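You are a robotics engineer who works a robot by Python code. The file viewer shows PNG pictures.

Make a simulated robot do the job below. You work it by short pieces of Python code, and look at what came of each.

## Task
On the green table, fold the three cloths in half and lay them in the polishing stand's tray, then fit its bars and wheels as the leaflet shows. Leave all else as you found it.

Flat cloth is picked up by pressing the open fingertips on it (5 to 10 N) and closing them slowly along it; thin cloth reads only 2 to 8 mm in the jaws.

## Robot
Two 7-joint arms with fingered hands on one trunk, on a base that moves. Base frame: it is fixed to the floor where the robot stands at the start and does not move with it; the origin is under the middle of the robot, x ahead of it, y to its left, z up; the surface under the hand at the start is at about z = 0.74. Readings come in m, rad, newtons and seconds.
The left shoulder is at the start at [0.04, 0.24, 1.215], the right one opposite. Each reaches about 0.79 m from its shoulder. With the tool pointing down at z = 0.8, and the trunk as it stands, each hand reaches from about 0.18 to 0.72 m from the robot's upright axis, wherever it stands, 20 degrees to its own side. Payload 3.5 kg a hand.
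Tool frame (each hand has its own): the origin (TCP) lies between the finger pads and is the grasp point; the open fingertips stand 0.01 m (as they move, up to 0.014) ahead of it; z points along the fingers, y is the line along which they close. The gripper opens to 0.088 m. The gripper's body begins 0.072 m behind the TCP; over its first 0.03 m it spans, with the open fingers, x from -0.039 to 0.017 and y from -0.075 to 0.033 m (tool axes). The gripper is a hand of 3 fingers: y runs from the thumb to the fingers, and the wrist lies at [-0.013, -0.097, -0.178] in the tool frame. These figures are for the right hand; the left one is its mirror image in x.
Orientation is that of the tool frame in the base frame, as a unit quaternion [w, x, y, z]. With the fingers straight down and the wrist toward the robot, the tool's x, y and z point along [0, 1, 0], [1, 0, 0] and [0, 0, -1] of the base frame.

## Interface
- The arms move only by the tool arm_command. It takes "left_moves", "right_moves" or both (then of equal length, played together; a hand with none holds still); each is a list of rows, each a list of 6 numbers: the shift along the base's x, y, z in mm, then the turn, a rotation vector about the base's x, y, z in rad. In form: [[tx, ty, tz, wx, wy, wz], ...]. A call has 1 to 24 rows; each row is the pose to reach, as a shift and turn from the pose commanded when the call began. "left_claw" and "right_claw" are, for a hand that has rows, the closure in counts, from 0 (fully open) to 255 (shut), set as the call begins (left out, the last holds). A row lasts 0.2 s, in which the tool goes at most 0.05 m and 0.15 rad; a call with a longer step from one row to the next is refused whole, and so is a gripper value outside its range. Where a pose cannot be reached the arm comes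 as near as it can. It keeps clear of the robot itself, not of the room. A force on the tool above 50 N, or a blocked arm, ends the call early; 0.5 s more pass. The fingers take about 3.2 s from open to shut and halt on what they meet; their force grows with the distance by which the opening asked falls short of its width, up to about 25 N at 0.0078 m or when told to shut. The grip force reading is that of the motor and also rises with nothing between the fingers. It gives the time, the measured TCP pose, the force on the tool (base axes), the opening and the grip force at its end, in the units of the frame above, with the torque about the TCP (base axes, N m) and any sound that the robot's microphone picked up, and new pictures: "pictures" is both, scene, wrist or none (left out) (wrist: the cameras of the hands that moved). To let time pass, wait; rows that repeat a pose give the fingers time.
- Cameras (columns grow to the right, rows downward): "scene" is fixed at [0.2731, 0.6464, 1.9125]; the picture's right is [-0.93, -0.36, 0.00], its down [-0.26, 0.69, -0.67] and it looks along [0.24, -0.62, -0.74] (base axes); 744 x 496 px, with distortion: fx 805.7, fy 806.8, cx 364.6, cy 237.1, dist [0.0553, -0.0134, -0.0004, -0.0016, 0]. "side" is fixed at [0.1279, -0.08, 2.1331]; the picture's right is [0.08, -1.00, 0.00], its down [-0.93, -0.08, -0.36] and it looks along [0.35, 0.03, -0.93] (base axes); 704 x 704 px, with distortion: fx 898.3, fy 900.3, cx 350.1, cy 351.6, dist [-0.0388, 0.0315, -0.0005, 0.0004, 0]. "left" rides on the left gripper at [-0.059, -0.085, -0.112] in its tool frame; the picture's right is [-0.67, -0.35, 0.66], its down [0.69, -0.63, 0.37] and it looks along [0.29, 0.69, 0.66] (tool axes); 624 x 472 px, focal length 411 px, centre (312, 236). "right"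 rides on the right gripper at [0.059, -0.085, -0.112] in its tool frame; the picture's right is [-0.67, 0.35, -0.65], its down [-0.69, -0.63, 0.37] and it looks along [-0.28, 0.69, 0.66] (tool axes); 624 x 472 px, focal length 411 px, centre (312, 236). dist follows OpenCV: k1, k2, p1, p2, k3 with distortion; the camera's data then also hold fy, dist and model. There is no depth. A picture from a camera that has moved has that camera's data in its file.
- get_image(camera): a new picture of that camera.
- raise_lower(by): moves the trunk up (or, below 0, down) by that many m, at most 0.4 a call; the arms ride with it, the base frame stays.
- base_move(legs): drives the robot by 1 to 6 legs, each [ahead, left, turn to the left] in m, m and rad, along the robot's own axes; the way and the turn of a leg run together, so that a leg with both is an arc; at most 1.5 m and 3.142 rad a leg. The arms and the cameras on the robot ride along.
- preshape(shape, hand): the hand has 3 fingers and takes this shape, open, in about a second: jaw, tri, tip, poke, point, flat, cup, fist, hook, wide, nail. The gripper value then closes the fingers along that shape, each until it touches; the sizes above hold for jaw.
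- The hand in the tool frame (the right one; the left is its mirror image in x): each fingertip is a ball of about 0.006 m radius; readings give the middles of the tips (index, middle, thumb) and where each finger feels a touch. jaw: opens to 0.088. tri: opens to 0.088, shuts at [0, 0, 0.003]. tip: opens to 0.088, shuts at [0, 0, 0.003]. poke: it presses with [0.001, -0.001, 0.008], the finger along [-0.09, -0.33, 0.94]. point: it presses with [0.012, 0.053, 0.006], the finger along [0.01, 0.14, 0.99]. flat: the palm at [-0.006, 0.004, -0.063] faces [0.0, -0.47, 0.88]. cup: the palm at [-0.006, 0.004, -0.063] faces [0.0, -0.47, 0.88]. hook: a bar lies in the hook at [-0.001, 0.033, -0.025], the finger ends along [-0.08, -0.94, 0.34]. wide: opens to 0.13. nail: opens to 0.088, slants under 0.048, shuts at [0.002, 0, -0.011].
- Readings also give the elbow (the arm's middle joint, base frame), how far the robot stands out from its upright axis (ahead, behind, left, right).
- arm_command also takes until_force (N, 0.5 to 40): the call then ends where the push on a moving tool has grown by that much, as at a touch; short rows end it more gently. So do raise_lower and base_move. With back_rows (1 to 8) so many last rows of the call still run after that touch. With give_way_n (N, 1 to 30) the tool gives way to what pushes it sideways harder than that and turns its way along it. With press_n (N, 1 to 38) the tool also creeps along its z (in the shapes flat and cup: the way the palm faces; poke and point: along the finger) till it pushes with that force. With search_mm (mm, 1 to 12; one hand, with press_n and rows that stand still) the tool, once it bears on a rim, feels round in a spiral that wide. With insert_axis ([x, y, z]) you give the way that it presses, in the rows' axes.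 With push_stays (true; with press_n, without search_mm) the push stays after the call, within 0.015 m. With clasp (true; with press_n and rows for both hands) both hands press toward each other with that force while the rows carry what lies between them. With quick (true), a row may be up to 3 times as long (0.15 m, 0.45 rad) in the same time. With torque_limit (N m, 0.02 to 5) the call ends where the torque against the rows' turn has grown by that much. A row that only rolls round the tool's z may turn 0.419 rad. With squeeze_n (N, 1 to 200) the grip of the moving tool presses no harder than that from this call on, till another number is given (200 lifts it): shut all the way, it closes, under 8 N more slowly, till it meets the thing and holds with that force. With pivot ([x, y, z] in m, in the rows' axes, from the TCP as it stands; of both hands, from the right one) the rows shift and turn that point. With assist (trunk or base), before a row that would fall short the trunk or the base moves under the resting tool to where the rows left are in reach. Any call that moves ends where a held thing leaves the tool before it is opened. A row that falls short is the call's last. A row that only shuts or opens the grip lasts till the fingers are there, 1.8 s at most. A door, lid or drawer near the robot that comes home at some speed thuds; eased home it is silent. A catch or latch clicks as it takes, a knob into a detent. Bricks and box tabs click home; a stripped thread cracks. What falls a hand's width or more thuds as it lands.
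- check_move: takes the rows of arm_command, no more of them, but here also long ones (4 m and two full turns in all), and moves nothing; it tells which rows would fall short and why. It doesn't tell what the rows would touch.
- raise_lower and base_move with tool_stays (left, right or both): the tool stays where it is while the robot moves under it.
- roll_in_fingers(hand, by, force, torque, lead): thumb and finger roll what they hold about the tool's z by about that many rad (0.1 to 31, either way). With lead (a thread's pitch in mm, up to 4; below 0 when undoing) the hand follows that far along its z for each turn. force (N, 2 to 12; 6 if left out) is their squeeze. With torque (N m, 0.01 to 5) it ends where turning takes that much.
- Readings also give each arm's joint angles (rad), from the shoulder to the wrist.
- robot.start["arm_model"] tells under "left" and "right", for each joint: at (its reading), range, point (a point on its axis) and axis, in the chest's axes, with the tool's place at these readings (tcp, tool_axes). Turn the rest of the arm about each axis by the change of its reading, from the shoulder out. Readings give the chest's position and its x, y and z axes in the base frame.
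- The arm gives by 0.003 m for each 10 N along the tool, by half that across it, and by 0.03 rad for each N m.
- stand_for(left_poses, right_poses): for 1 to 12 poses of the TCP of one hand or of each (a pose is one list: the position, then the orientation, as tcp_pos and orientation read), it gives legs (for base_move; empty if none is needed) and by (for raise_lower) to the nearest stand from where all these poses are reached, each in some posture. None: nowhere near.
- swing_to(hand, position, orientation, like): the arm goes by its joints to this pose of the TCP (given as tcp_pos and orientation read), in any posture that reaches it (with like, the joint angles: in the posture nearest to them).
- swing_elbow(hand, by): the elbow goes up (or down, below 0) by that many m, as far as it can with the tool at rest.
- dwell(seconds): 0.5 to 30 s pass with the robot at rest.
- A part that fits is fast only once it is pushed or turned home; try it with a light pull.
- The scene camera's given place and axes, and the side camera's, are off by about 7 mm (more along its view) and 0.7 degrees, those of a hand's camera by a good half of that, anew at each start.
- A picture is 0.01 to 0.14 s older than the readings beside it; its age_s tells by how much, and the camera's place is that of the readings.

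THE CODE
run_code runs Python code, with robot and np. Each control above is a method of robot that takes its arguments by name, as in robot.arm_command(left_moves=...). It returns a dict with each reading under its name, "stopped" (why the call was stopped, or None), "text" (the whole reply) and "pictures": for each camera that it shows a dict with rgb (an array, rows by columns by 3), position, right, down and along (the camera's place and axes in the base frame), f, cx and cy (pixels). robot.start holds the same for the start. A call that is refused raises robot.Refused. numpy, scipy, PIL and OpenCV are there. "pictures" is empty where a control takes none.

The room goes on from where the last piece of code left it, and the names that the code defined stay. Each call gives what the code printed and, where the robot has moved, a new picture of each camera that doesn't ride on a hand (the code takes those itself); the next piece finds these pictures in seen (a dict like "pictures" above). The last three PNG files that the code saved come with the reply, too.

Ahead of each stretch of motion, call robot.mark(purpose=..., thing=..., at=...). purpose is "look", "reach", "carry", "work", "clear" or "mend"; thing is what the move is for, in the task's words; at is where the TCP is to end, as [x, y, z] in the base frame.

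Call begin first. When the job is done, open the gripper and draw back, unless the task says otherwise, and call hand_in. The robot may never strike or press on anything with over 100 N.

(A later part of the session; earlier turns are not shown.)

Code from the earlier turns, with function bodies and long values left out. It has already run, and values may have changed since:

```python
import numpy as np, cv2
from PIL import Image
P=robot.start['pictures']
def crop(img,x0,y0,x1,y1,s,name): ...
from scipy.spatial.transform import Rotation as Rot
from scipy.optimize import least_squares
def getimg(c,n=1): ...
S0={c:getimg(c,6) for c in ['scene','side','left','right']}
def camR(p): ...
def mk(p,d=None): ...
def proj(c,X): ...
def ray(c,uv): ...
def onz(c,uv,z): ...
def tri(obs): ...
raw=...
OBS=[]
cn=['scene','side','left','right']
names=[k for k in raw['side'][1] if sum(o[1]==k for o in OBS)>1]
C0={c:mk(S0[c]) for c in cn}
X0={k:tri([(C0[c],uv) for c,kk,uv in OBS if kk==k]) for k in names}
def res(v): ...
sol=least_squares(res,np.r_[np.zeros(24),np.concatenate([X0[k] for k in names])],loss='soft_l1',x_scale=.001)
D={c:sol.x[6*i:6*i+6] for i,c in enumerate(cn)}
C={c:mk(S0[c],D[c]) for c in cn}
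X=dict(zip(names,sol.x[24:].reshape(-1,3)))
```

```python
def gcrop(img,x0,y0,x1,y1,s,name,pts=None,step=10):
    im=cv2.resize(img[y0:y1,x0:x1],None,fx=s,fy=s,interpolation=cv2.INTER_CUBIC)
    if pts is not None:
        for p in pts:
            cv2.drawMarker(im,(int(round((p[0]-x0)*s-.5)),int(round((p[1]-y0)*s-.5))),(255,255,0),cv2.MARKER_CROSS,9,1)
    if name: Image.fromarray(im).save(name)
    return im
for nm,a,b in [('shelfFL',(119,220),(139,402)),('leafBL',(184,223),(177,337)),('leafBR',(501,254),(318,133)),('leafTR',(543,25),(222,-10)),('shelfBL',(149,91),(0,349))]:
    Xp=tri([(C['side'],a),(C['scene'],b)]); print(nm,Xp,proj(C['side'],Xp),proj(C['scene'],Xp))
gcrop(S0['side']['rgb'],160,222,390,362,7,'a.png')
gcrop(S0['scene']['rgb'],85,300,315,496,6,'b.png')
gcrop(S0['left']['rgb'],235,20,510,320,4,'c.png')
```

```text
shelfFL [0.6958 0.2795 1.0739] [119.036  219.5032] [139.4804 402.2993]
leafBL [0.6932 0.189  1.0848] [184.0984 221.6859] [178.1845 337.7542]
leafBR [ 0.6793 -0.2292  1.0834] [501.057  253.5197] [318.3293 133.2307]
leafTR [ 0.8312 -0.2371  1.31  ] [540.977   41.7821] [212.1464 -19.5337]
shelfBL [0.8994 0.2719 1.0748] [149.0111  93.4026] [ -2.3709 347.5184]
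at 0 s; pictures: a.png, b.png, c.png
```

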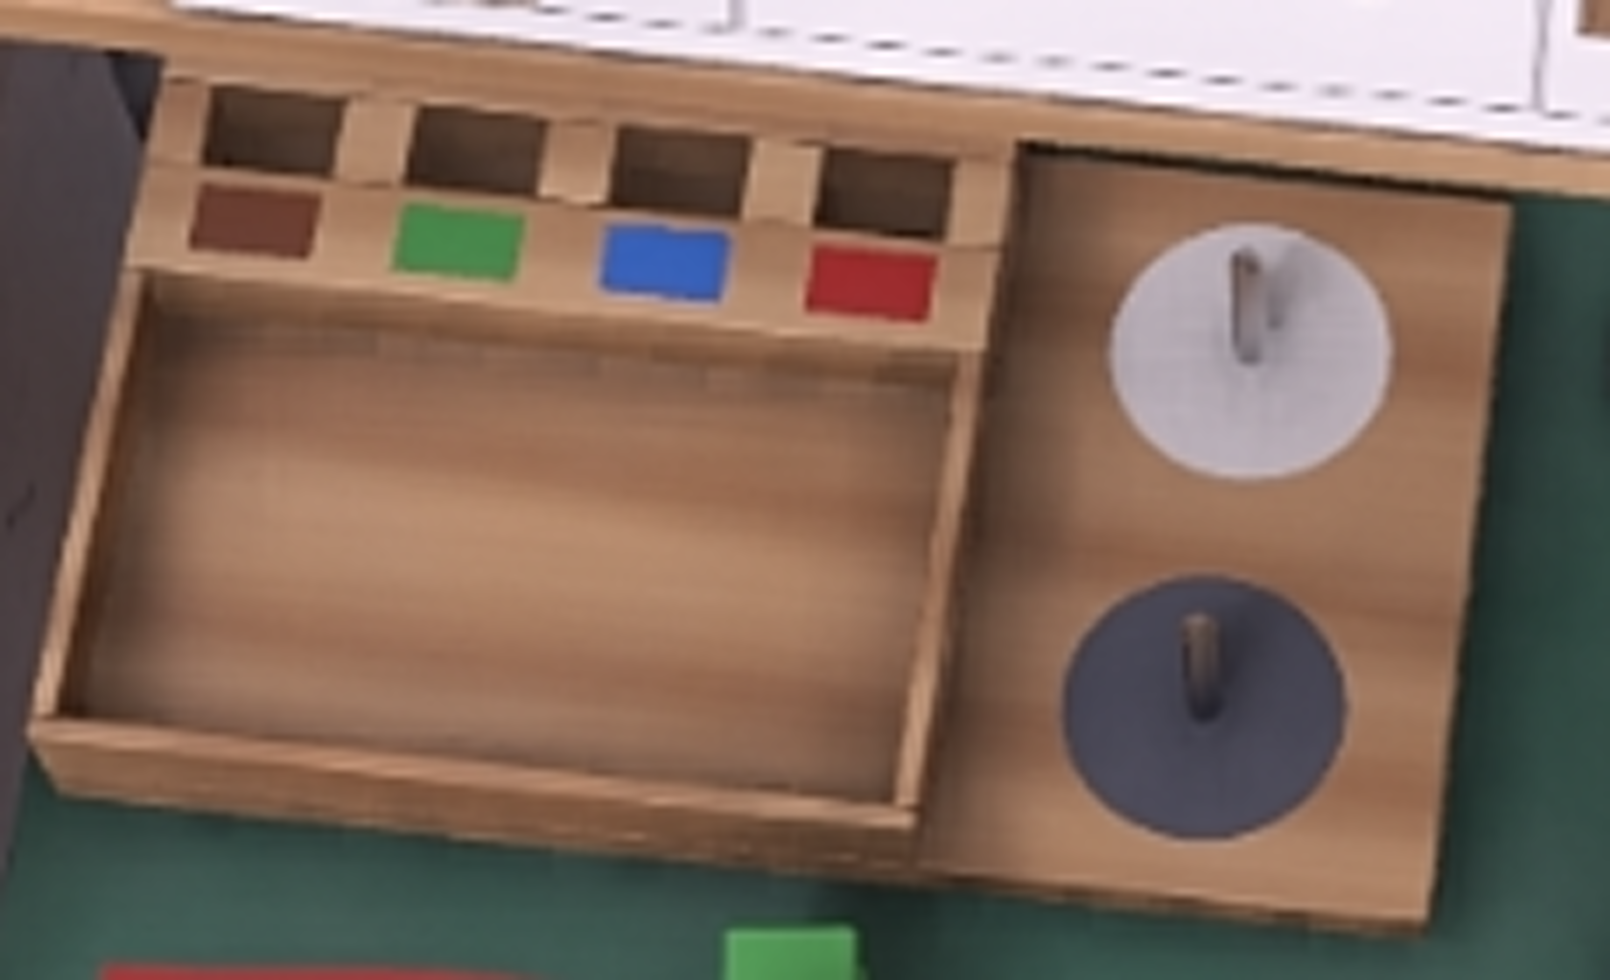

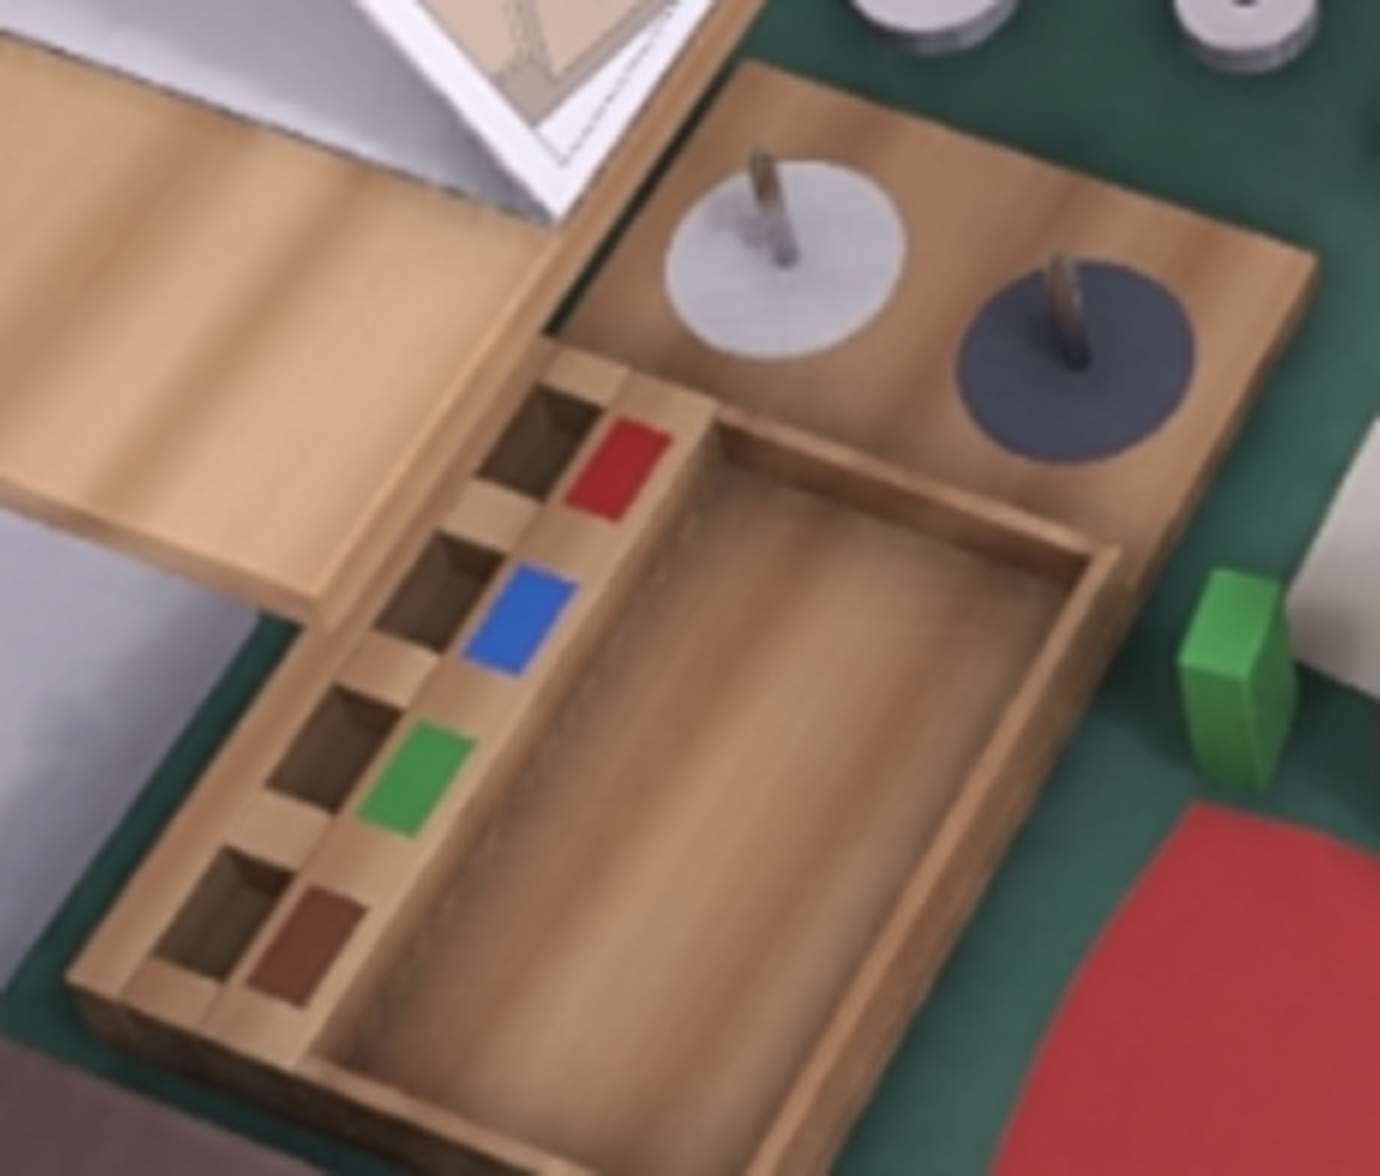

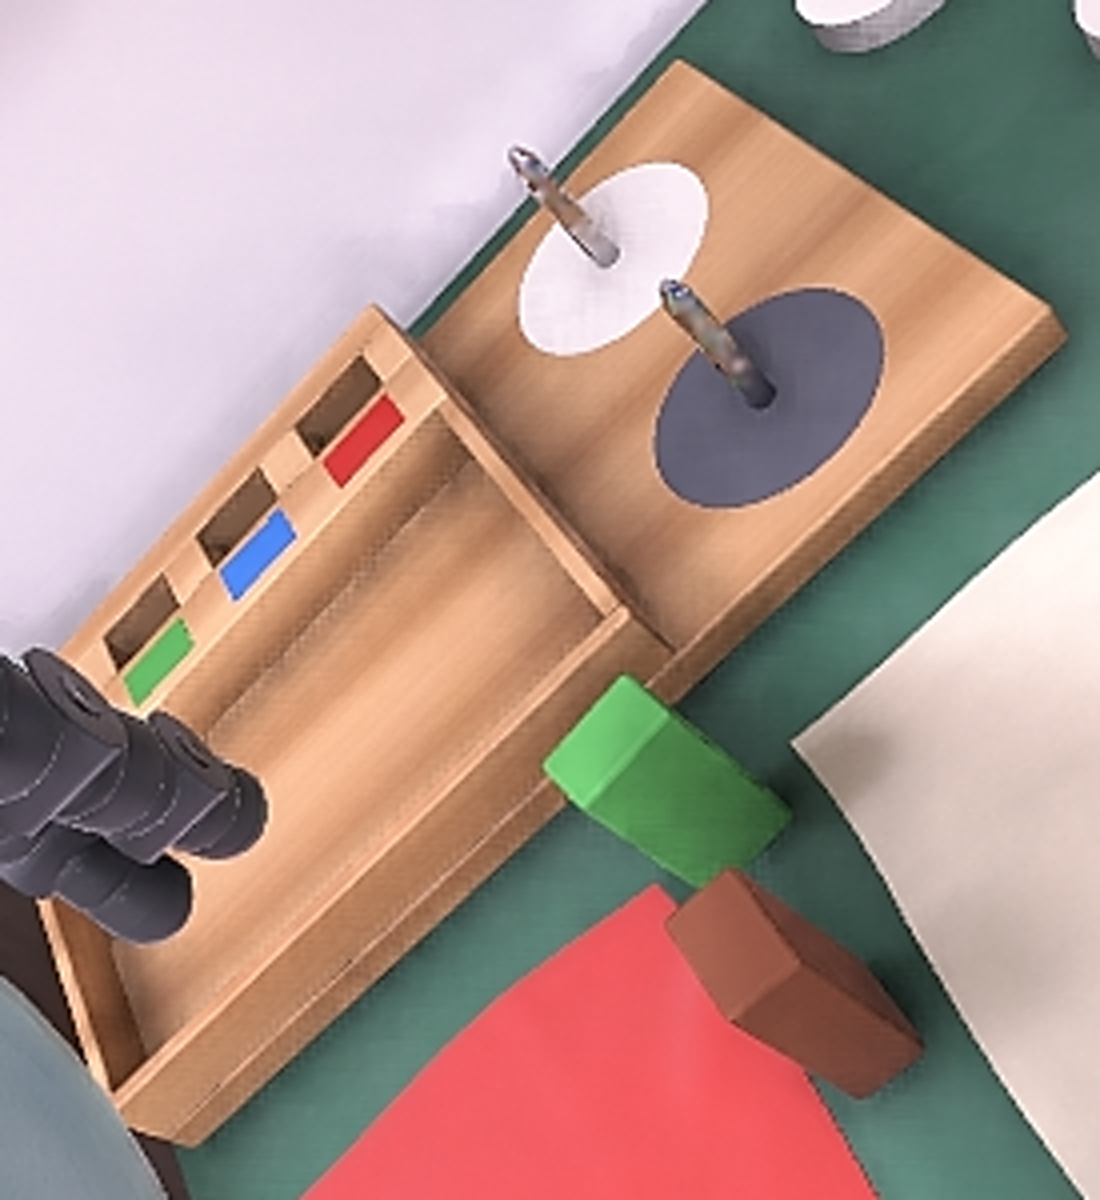

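```python
a=gcrop(S0['side']['rgb'],250,345,300,425,10,None); b=gcrop(S0['side']['rgb'],360,400,410,480,10,None); c=gcrop(S0['side']['rgb'],410,325,460,405,10,None)
Image.fromarray(np.hstack([a,b,c])).save('a.png')
a=gcrop(S0['scene']['rgb'],275,380,345,460,10,None); b=gcrop(S0['scene']['rgb'],380,290,420,370,10,None); c=gcrop(S0['scene']['rgb'],315,250,365,330,10,None)
Image.fromarray(np.hstack([a,b,c])).save('b.png')
a=gcrop(S0['left']['rgb'],360,175,480,305,6,None); b=gcrop(S0['right']['rgb'],110,10,240,140,6,None)
Image.fromarray(np.hstack([a,b])).save('c.png')
```

```text
at 0 s; pictures: a.png, b.png, c.png
```

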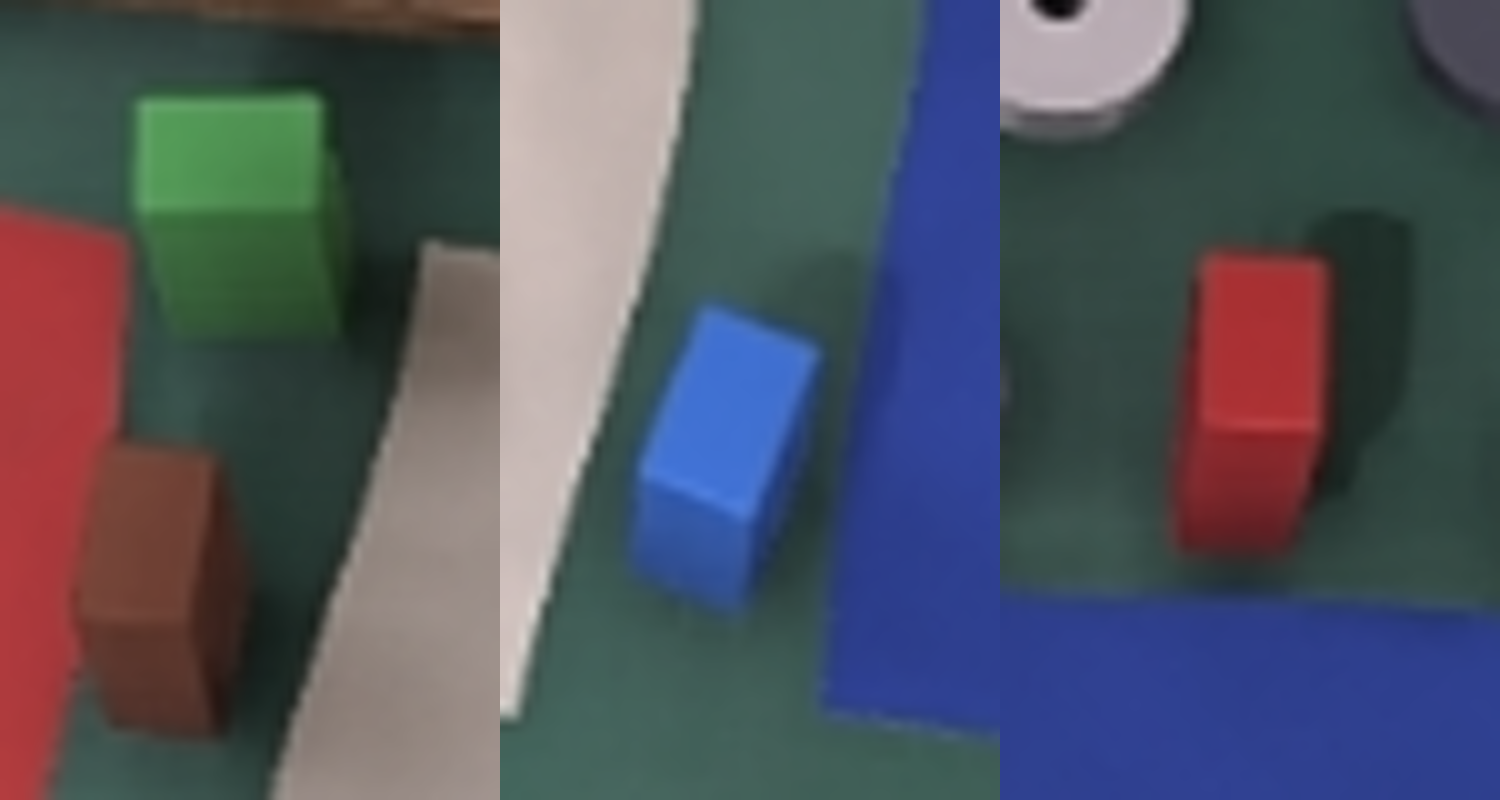

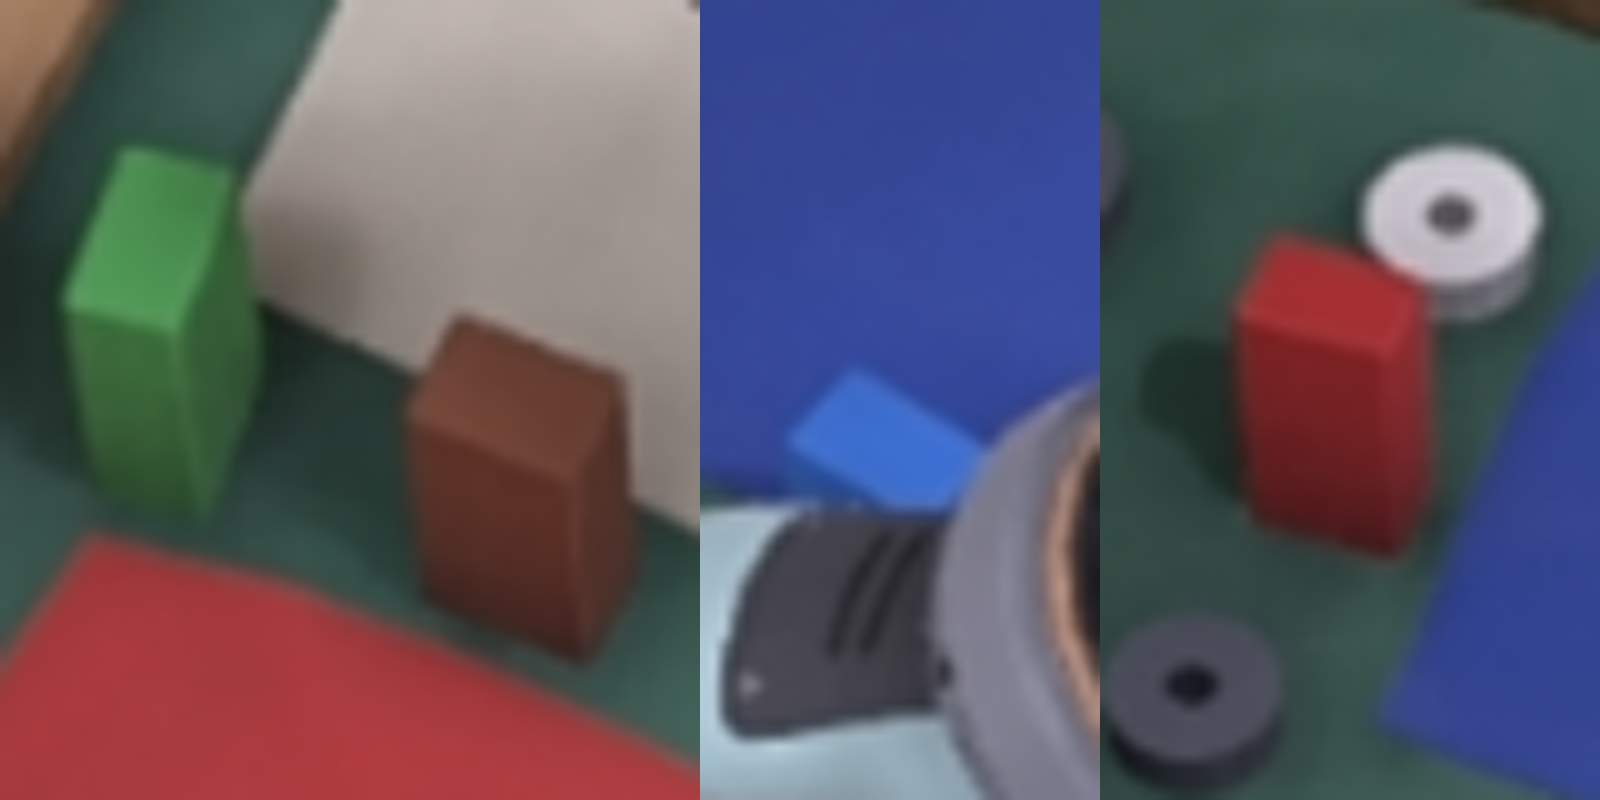

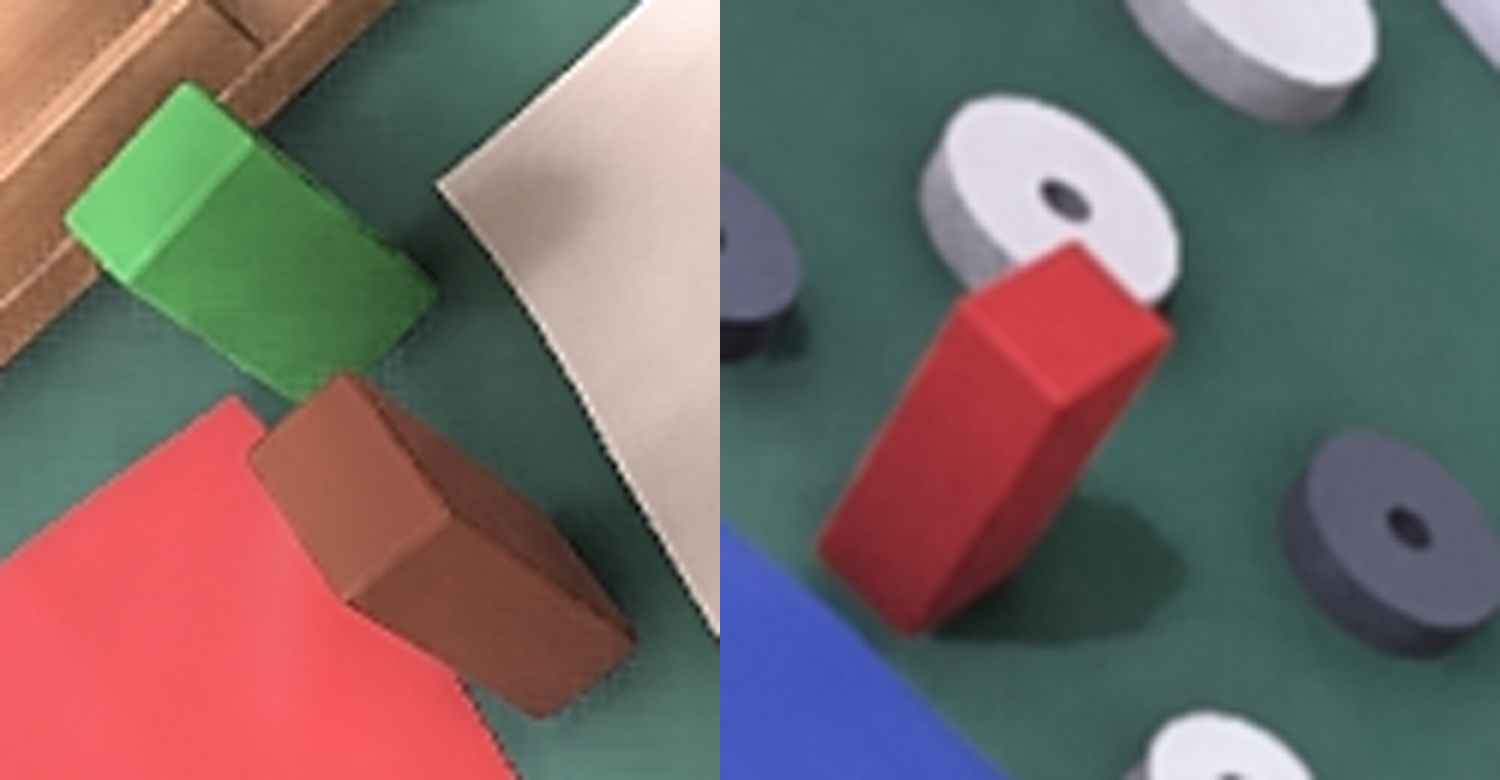

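```python
def add(c,org,d,off=0):
    x0,y0,s=org
    for k,(Xx,Y) in d.items(): OBS.append((c,k,np.array([x0+(Xx-off)/s,y0+Y/s])))
add('side',(160,222,7),dict(tNLo=(30,737),tNRo=(915,827),tNLi=(60,714),tNRi=(897,800),tFLi=(150,270),tFRi=(960,350),
 sbrFL=(212,85),sbrFR=(348,97),sbrNR=(333,177),sbrNL=(197,165),sgFL=(416,103),sgFR=(549,117),sgNR=(538,197),sgNL=(403,184),sbFL=(617,123),sbFR=(753,135),sbNR=(742,218),sbNL=(607,205),srFL=(823,145),srFR=(956,157),srNR=(948,238),srNL=(813,225),dW=(1251,352),dD=(1205,707),pegW=(1246,250),pegD=(1200,616)))
add('scene',(85,300,6),dict(srFR=(540,384),srNR=(603,405),srNL=(540,500),srFL=(475,477),sbFR=(441,531),sbNR=(507,553),sbNL=(440,654),sbFL=(373,628),sgFR=(337,684),sgNR=(403,710),sgNL=(332,812),sgFL=(263,787),sbrFR=(227,845),sbrNR=(294,873),sbrNL=(221,981),sbrFL=(150,953),tNRo=(1122,550),tNRi=(1094,555),tFRi=(712,424),tFLi=(316,1058),pegW=(760,150),pegD=(1058,255),dW=(786,259),dD=(1076,362)))
add('left',(235,20,4),dict(srFR=(362,354),srNR=(385,387),srNL=(317,462),srFL=(296,428),sbFR=(259,466),sbNR=(279,503),sbNL=(215,572),sbFL=(197,538),sgFR=(165,572),sgNR=(181,607),sgNL=(119,674),sgFL=(103,638),tNRo=(631,614),tNLo=(117,1107),pegW=(517,152),pegD=(671,286),dW=(607,256),dD=(762,394)))
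add('side',(250,345,10),dict(GFL=(135,95),GFR=(324,92),GNR=(322,212),GNL=(135,213),BrFL=(106,438),BrFR=(218,450),BrNR=(190,626),BrNL=(75,614)))
add('side',(360,400,10),dict(BFL=(705,302),BFR=(824,349),BNR=(750,520),BNL=(637,470)),500)
add('side',(410,325,10),dict(RFL=(1202,253),RFR=(1331,257),RNR=(1322,432),RNL=(1198,427)),1000)
add('scene',(275,380,10),dict(GFR=(126,146),GNR=(236,168),GNL=(178,332),GFL=(63,305),BrFR=(460,312),BrNR=(625,375),BrNL=(574,478),BrFL=(405,410)))
add('scene',(380,290,10),dict(BFR=(853,367),BFL=(787,441)),700)
add('scene',(315,250,10),dict(RFR=(1280,231),RNR=(1429,280),RNL=(1387,355),RFL=(1233,309)),1100)
add('left',(360,175,6),dict(GFR=(187,79),GNR=(258,138),GNL=(127,287),GFL=(61,220),BrFR=(348,368),BrNR=(453,516),BrNL=(346,603),BrFL=(245,459)))
add('right',(110,10,6),dict(RFL=(1076,238),RFR=(1176,333),RNR=(1060,409),RNL=(960,303)),720)
names=sorted({o[1] for o in OBS if sum(p[1]==o[1] for p in OBS)>1})
X0={k:tri([(C[c],uv) for c,kk,uv in OBS if kk==k]) for k in names}
def res(v):
    D={c:v[6*i:6*i+6] for i,c in enumerate(cn)}; C={c:mk(S0[c],D[c]) for c in cn}; X=dict(zip(names,v[24:].reshape(-1,3)))
    r=[]
    for c in cn:
        o=[(k,uv) for cc,k,uv in OBS if cc==c and k in X]
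        r.append(((proj(C[c],np.array([X[k] for k,_ in o]))-np.array([u for _,u in o]))/0.4).ravel())
        s=1 if c in('scene','side') else .55
        r.append(D[c][:3]/(np.array([.004,.004,.007])*s)); r.append(D[c][3:]/(.007*s))
    for grp in (['WL','WM','WS','DL','DM','DS'],[k for k in names if k[0]=='s']+['pr','pb','pg','pbr'],['dW','dD','pNR','pFR']):
        z=np.array([X[k][2] for k in grp]); r.append((z-z.mean())/.0005)
    return np.concatenate(r)
sol=least_squares(res,np.r_[np.concatenate([D[c] for c in cn]),np.concatenate([X0[k] for k in names])],x_scale=.001)
D={c:sol.x[6*i:6*i+6] for i,c in enumerate(cn)}; C={c:mk(S0[c],D[c]) for c in cn}; X=dict(zip(names,sol.x[24:].reshape(-1,3)))
for c in cn: print(c,D[c])
for k in names: print(k,X[k],round(max(np.abs(proj(C[c],X[k])-uv).max() for c,kk,uv in OBS if kk==k),1))
```

```text
scene [ 0.0001  0.0047 -0.006  -0.0019 -0.0026 -0.0092]
side [-0.0018 -0.0014  0.0059 -0.0015  0.0007 -0.0063]
left [ 0.0006 -0.0005 -0.0078  0.0039  0.0019  0.0005]
right [ 0.0006 -0.0005  0.0051  0.0012  0.0005 -0.001 ]
BFL [ 0.509  -0.0907  0.8082] 0.0
BFR [ 0.5035 -0.1093  0.8073] 0.1
BrFL [0.5608 0.0999 0.807 ] 0.6
BrFR [0.5601 0.0811 0.807 ] 0.3
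BrNL [0.5326 0.101  0.8065] 0.3
BrNR [0.5315 0.0827 0.8071] 0.3
DL [ 0.7996 -0.2483  0.7595] 0.3
DM [ 0.7147 -0.2154  0.7594] 0.1
DS [ 0.6374 -0.1161  0.7596] 0.4
GFL [0.6181 0.1007 0.8069] 0.2
GFR [0.6207 0.0716 0.8067] 0.2
GNL [0.5991 0.0988 0.8064] 0.3
GNR [0.6018 0.0695 0.8068] 0.6
RFL [ 0.6454 -0.1606  0.8078] 0.6
RFR [ 0.6448 -0.1797  0.8096] 0.3
RNL [ 0.6164 -0.161   0.8081] 0.4
RNR [ 0.6164 -0.1797  0.8078] 0.3
WL [ 0.8015 -0.1157  0.7592] 0.2
WM [ 0.7079 -0.1373  0.7594] 0.3
WS [ 0.6332 -0.2318  0.7595] 0.2
bFL [ 0.6056 -0.125   0.753 ] 0.5
bFR [ 0.5992 -0.2696  0.7506] 0.4
bNR [ 0.4545 -0.2599  0.7507] 0.3
cFL [0.6174 0.0582 0.749 ] 0.3
cFR [ 0.6007 -0.0868  0.7486] 0.4
cNL [0.474  0.0787 0.7484] 0.5
dD [0.6992 0.0005 0.7619] 0.6
dW [ 0.7919 -0.0026  0.7619] 0.6
pFR [ 0.8357 -0.062   0.7615] 0.4
pNR [ 0.6488 -0.056   0.761 ] 0.4
pb [0.7937 0.1373 0.7846] 0.6
pbr [0.7972 0.2366 0.7841] 0.1
pegD [0.6996 0.     0.8113] 0.4
pegW [ 0.7925 -0.003   0.8119] 0.5
pg [0.7954 0.1872 0.7846] 0.6
pr [0.7919 0.0873 0.7845] 0.6
rFL [0.6188 0.2537 0.7474] 0.1
rFR [0.6148 0.1072 0.7463] 0.2
rNL [0.4747 0.262  0.7468] 0.1
rNR [0.4695 0.116  0.7471] 0.5
sbFL [0.8288 0.1527 0.7841] 0.4
sbFR [0.828  0.1202 0.7842] 0.4
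sbNL [0.8076 0.1533 0.7839] 0.4
sbNR [0.8064 0.1212 0.784 ] 0.8
sbrFL [0.8325 0.2517 0.7842] 0.2
sbrFR [0.8313 0.2191 0.7841] 0.2
sbrNL [0.8114 0.2523 0.7842] 0.4
sbrNR [0.8105 0.22   0.784 ] 0.3
sgFL [0.8311 0.2022 0.7842] 0.1
sgFR [0.8295 0.1695 0.784 ] 0.3
sgNL [0.8099 0.2027 0.784 ] 0.4
sgNR [0.8086 0.1704 0.7839] 0.4
srFL [0.8271 0.1026 0.7841] 0.3
srFR [0.826  0.0705 0.7842] 0.3
srNL [0.8061 0.1035 0.7839] 0.6
srNR [0.8051 0.0713 0.7839] 0.6
tFLi [0.7817 0.2604 0.7813] 0.9
tFRi [0.7761 0.065  0.7825] 0.2
tNLo [0.6633 0.2687 0.7817] 1.4
tNRi [0.6598 0.0678 0.7849] 0.3
tNRo [0.6538 0.0633 0.7848] 0.5
at 0 s; pictures: none, as the robot has not moved
```

```python
def q2R(q): return Rot.from_quat([q[1],q[2],q[3],q[0]]).as_matrix()
def R2q(R):
    q=Rot.from_matrix(R).as_quat(); return [q[3],q[0],q[1],q[2]]
st=robot.start
def armpts(st,h):
    m=robot.start['arm_model'][h]; A=np.array(st['chest axes']); cp=np.array(st['chest position'])
    return cp+np.array(m['point'])@A, np.array(m['axis'])@A
ims=[]
for c,box in [('scene',(330,280,560,460)),('side',(130,360,310,540))]:
    pts,ax=armpts(st,'left'); Rt=q2R(st['left_orientation']); t=np.array(st['left_tcp_pos'])
    tips=t+np.array(st['left_fingertips'])@Rt.T; w=t+Rt@np.array([.013,-.097,-.178])
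    im=gcrop(S0[c]['rgb'],*box,5,None,pts=proj(C[c],np.vstack([pts,tips,[w,t]])))
    u=proj(C[c],w); dist=np.linalg.norm(w-C[c]['t'])
    for r in(.04,.05,.06): cv2.circle(im,(int((u[0]-box[0])*5),int((u[1]-box[1])*5)),int(r/dist*C[c]['K'][0,0]*5),(255,0,0),1)
    ims.append(im)
Image.fromarray(np.hstack(ims)).save('a.png')
ims=[]
for c,box in [('scene',(440,60,670,240)),('side',(480,420,660,600))]:
    pts,ax=armpts(st,'right'); Rt=q2R(st['right_orientation']); t=np.array(st['right_tcp_pos'])
    tips=t+np.array(st['right_fingertips'])@Rt.T; w=t+Rt@np.array([-.013,-.097,-.178])
    im=gcrop(S0[c]['rgb'],*box,5,None,pts=proj(C[c],np.vstack([pts,tips,[w,t]])))
    u=proj(C[c],w); dist=np.linalg.norm(w-C[c]['t'])
    for r in(.04,.05,.06): cv2.circle(im,(int((u[0]-box[0])*5),int((u[1]-box[1])*5)),int(r/dist*C[c]['K'][0,0]*5),(255,0,0),1)
    ims.append(im)
Image.fromarray(np.hstack(ims)).save('b.png')
print(armpts(st,'left'))
sh=np.array([[x,.2795,z] for x in np.linspace(.6958,.85,4) for z in (1.074,1.064,1.054)])
a=gcrop(S0['scene']['rgb'],20,330,180,430,6,None,pts=proj(C['scene'],sh))
sh=np.array([[.6958+(y-.28)*.033,y,z] for y in np.linspace(.28,.1,10) for z in (1.074,1.064,1.054)])
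b=gcrop(S0['left']['rgb'],0,0,160,200,3,None,pts=proj(C['left'],sh))
Image.fromarray(np.hstack([a,b])).save('c.png')
```

```text
(array([[0.0318, 0.173 , 1.2137],
       [0.0402, 0.2399, 1.2148],
       [0.0676, 0.2238, 1.1302],
       [0.1571, 0.177 , 0.943 ],
       [0.2315, 0.1518, 0.9978],
       [0.3454, 0.1178, 1.1517],
       [0.3785, 0.1178, 1.1078]]), array([[-0.0214, -0.9553, -0.2948],
       [ 0.9371, -0.1219,  0.3272],
       [-0.3036,  0.1783,  0.936 ],
       [-0.3599, -0.931 ,  0.0605],
       [-0.5854,  0.1748, -0.7917],
       [-0.9049, -0.422 , -0.0558],
       [-0.6018, -0.0008,  0.7987]]))
at 0 s; pictures: c.png
```

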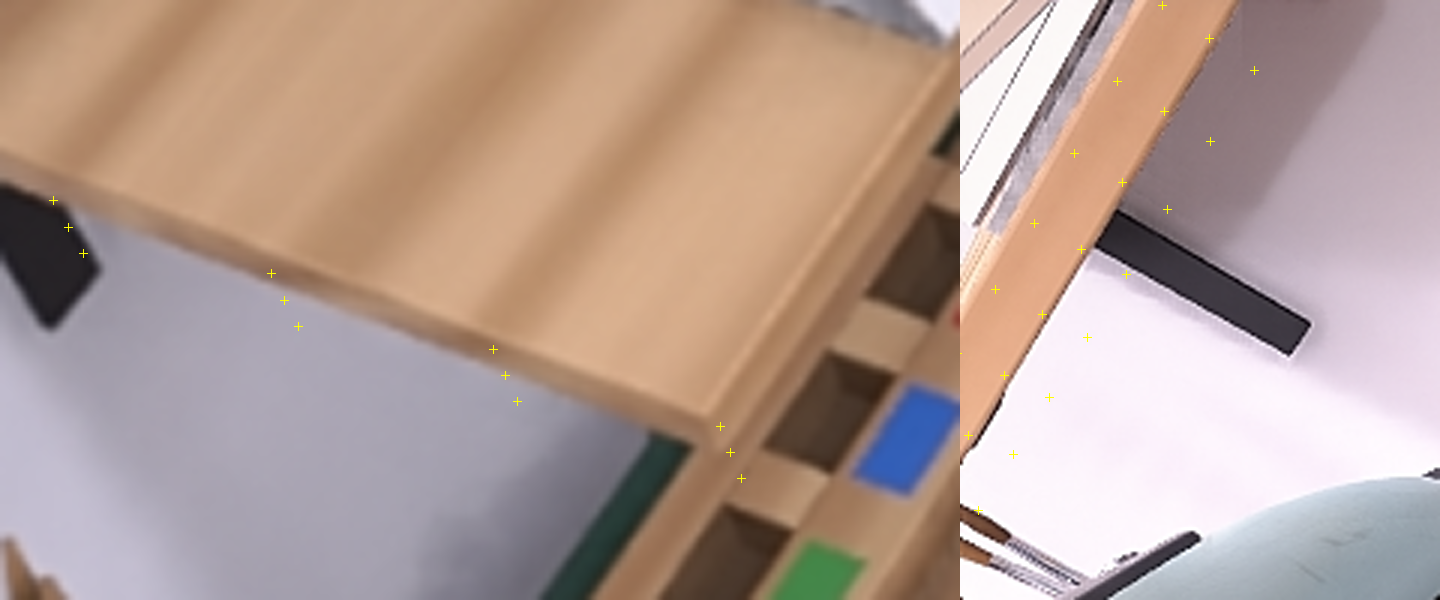

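View /workdir/runs/start0/a.png

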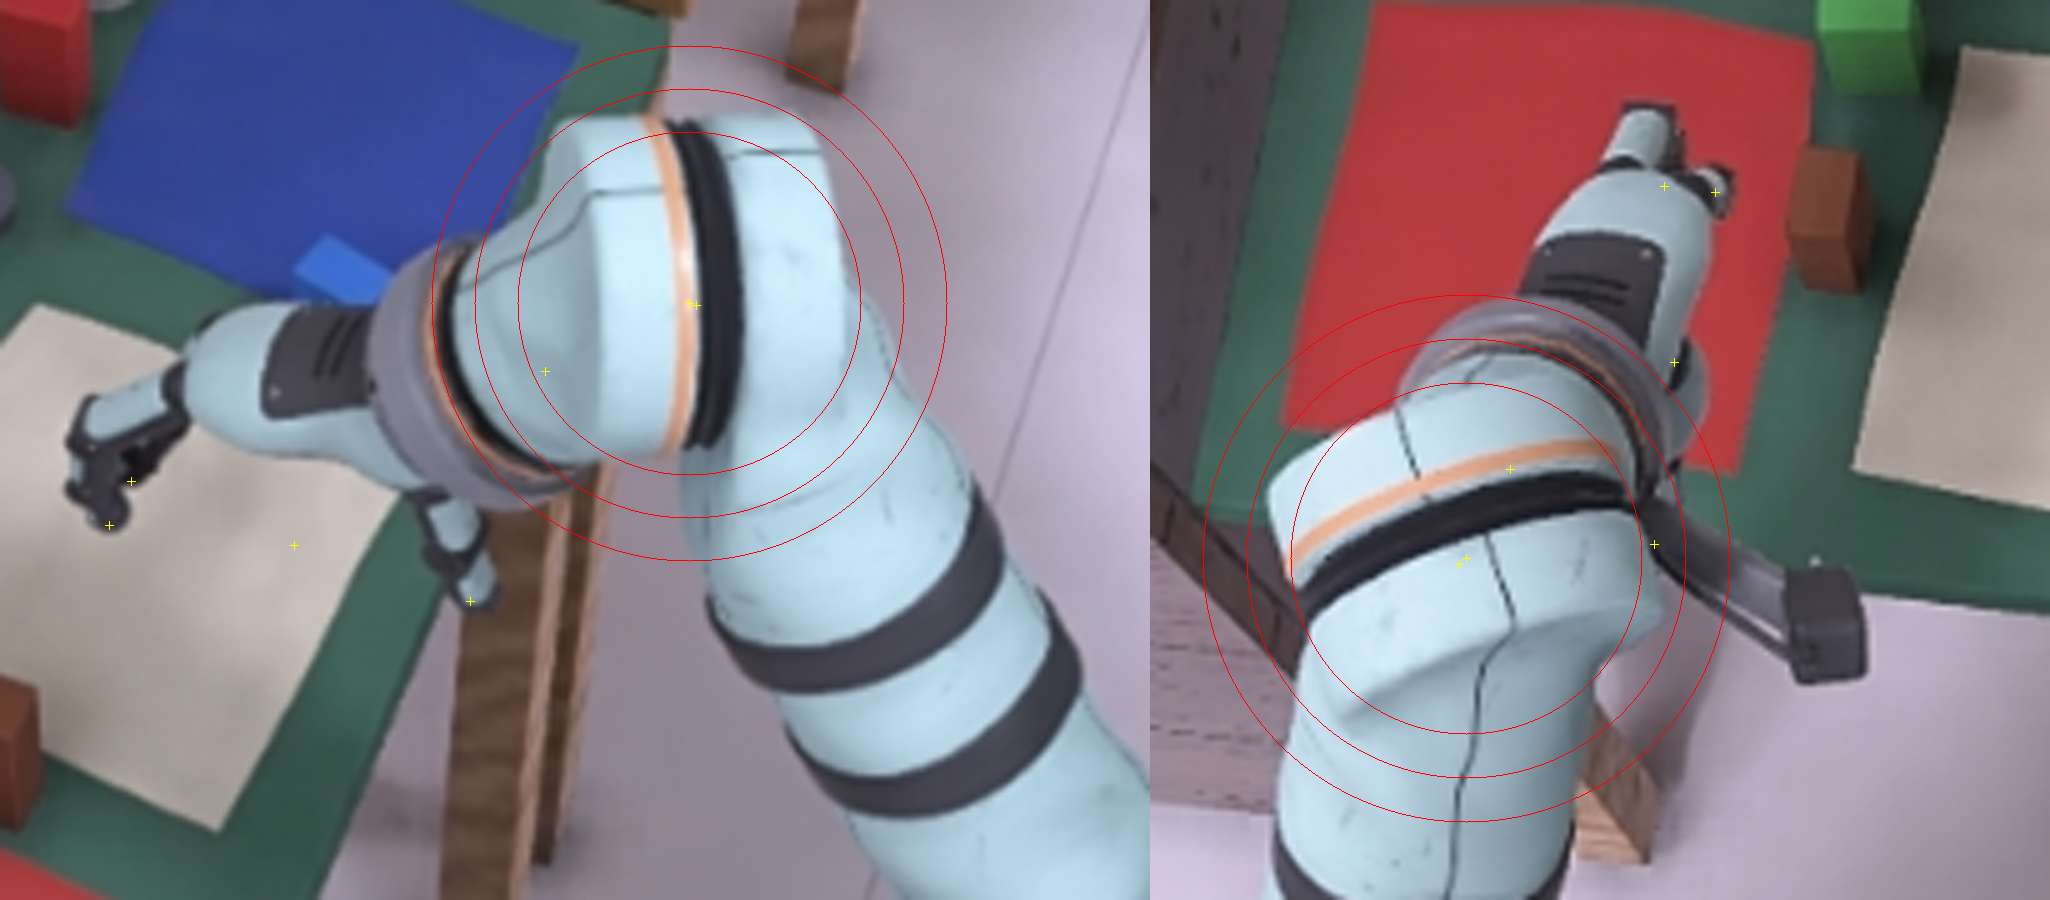

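View /workdir/runs/start0/b.png

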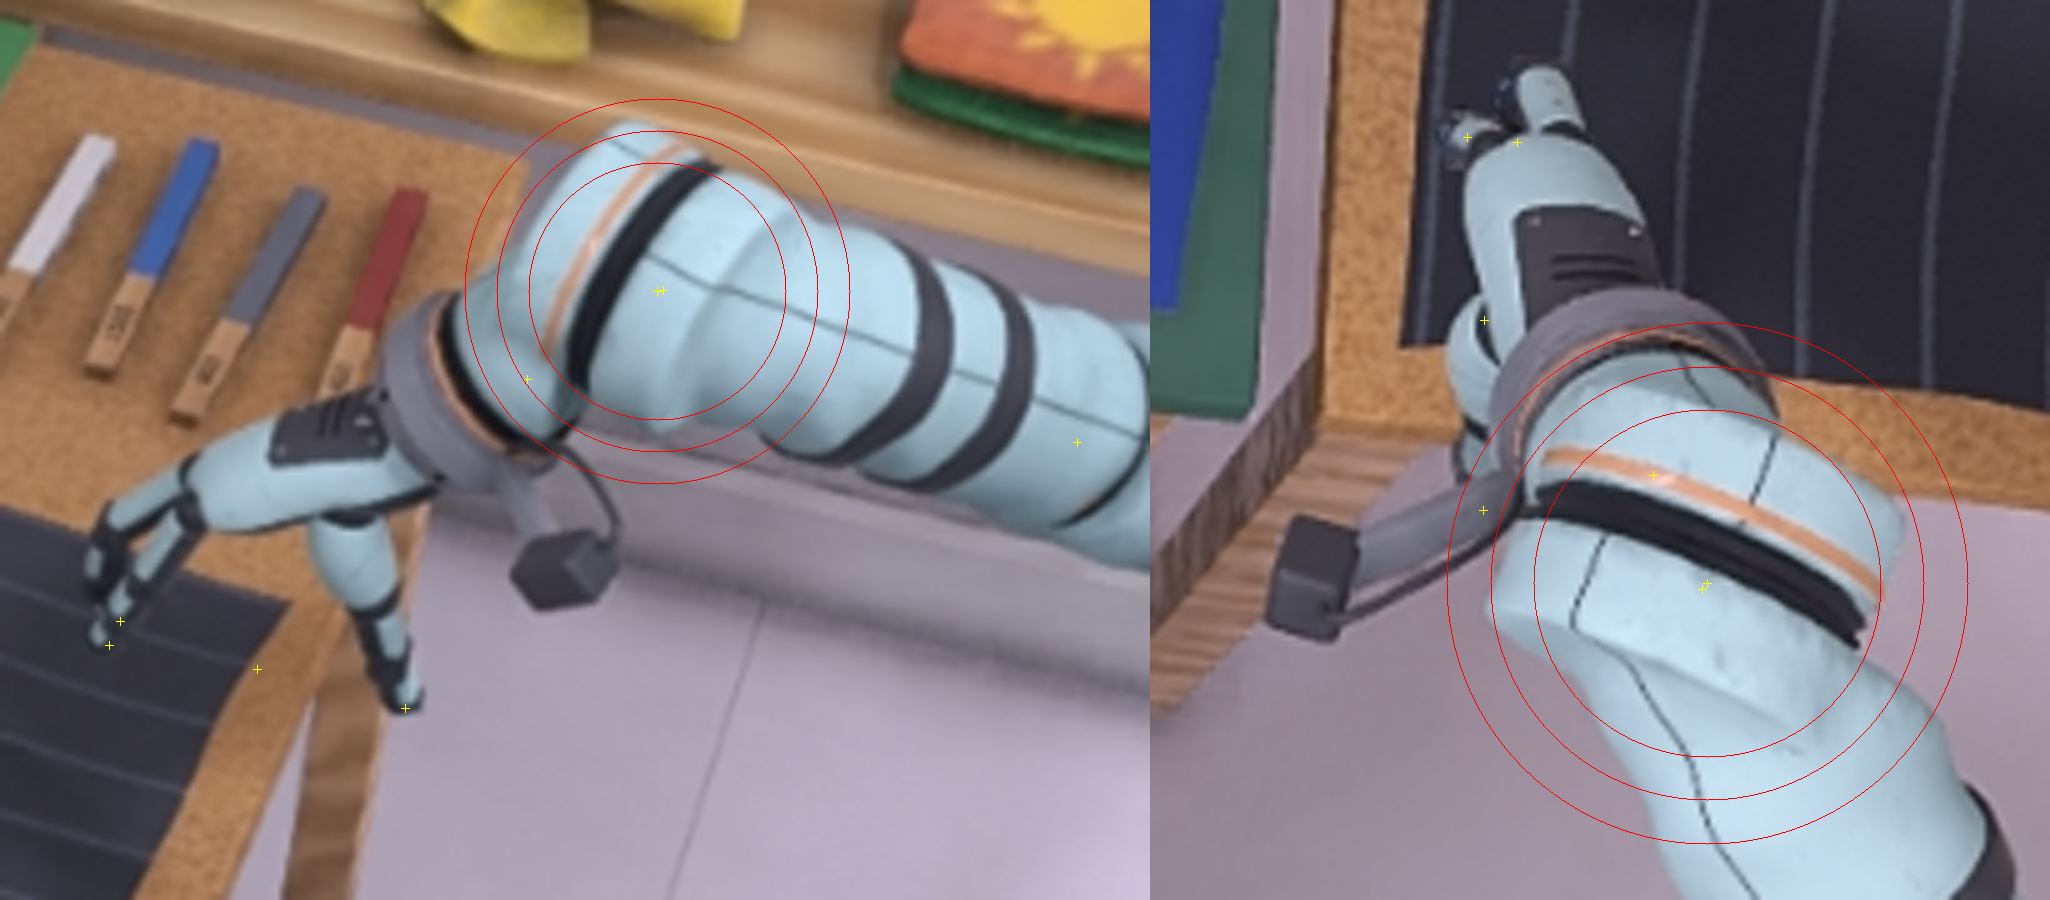

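```python
Rdown=np.array([[0,1,0],[1,0,0],[0,0,-1.]])
def RR(yaw=0,pitch=0,roll=0):
    return Rot.from_euler('z',yaw,degrees=True).as_matrix()@Rot.from_euler('y',-pitch,degrees=True).as_matrix()@Rot.from_euler('x',roll,degrees=True).as_matrix()@Rdown
def pose(p,*a): return [float(x) for x in list(p)+R2q(RR(*a))]
L=[pose((.60,.18,.755)),pose((.48,.19,.77),0,30),pose((.60,-.01,.755)),pose((.47,0,.77),0,30),pose((.72,.165,.88)),pose((.821,.236,.83),0,10),pose((.821,.236,.80),0,10),pose((.816,.087,.83),0,10),pose((.546,.09,.79),-90,10),pose((.61,.085,.79),0,10)]
Rr=[pose((.59,-.2,.755)),pose((.46,-.19,.77),0,30),pose((.75,.165,.78),0,0),pose((.80,-.248,.755),20),pose((.80,-.116,.755),20),pose((.792,0,.825),20),pose((.792,0,.77),20),pose((.63,-.17,.79),90,10),pose((.49,-.096,.79),75,10),pose((.817,.137,.80),0,10)]
for a in (dict(left_poses=L),dict(right_poses=Rr),dict(left_poses=L,right_poses=Rr),dict(right_poses=Rr[:2]+Rr[3:7])):
    r=robot.stand_for(**a); print(r['text'] if r else r)
def ortho(c,z,x0=.42,x1=.86,y0=-.31,y1=.31,ppm=2500,grid=.05,name=None):
    xs=x1-(np.arange(int((x1-x0)*ppm))+.5)/ppm; ys=y1-(np.arange(int((y1-y0)*ppm))+.5)/ppm
    Xg,Yg=np.meshgrid(xs,ys,indexing='ij'); uv=proj(c,np.stack([Xg,Yg,np.full_like(Xg,z)],-1)).astype(np.float32)-.5
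    im=cv2.remap(c['rgb'],uv[...,0],uv[...,1],cv2.INTER_CUBIC)
    if grid:
        ov=im.copy()
        for x in np.arange(np.ceil(x0/grid)*grid,x1,grid):
            r=int((x1-x)*ppm); cv2.line(ov,(0,r),(im.shape[1],r),(255,255,0),1); cv2.putText(im,'%.2f'%x,(2,r-2),0,.45,(255,255,0),1);cv2.putText(ov,'%.2f'%x,(2,r-2),0,.45,(255,255,0),1)
        for y in np.arange(np.ceil(y0/grid)*grid,y1,grid):
            r=int((y1-y)*ppm); cv2.line(ov,(r,0),(r,im.shape[0]),(255,255,0),1); cv2.putText(im,'%.2f'%y,(r+2,12),0,.45,(255,255,0),1);cv2.putText(ov,'%.2f'%y,(r+2,12),0,.45,(255,255,0),1)
        im=cv2.addWeighted(im,.65,ov,.35,0)
    if name: Image.fromarray(im).save(name)
    return im
_=ortho(C['side'],.748,name='a.png')
```

```text
legs: [[0.15, 0.0, 0.0], [0.0, 0.0, -0.262]]
by: -0.1
legs: [[0.225, 0.15, 0.0], [0.0, 0.0, 0.262]]
by: -0.1
legs: None
by: None
legs: [[0.225, 0.0, 0.0]]
by: -0.1
at 0 s; pictures: scene, side, a.png
```

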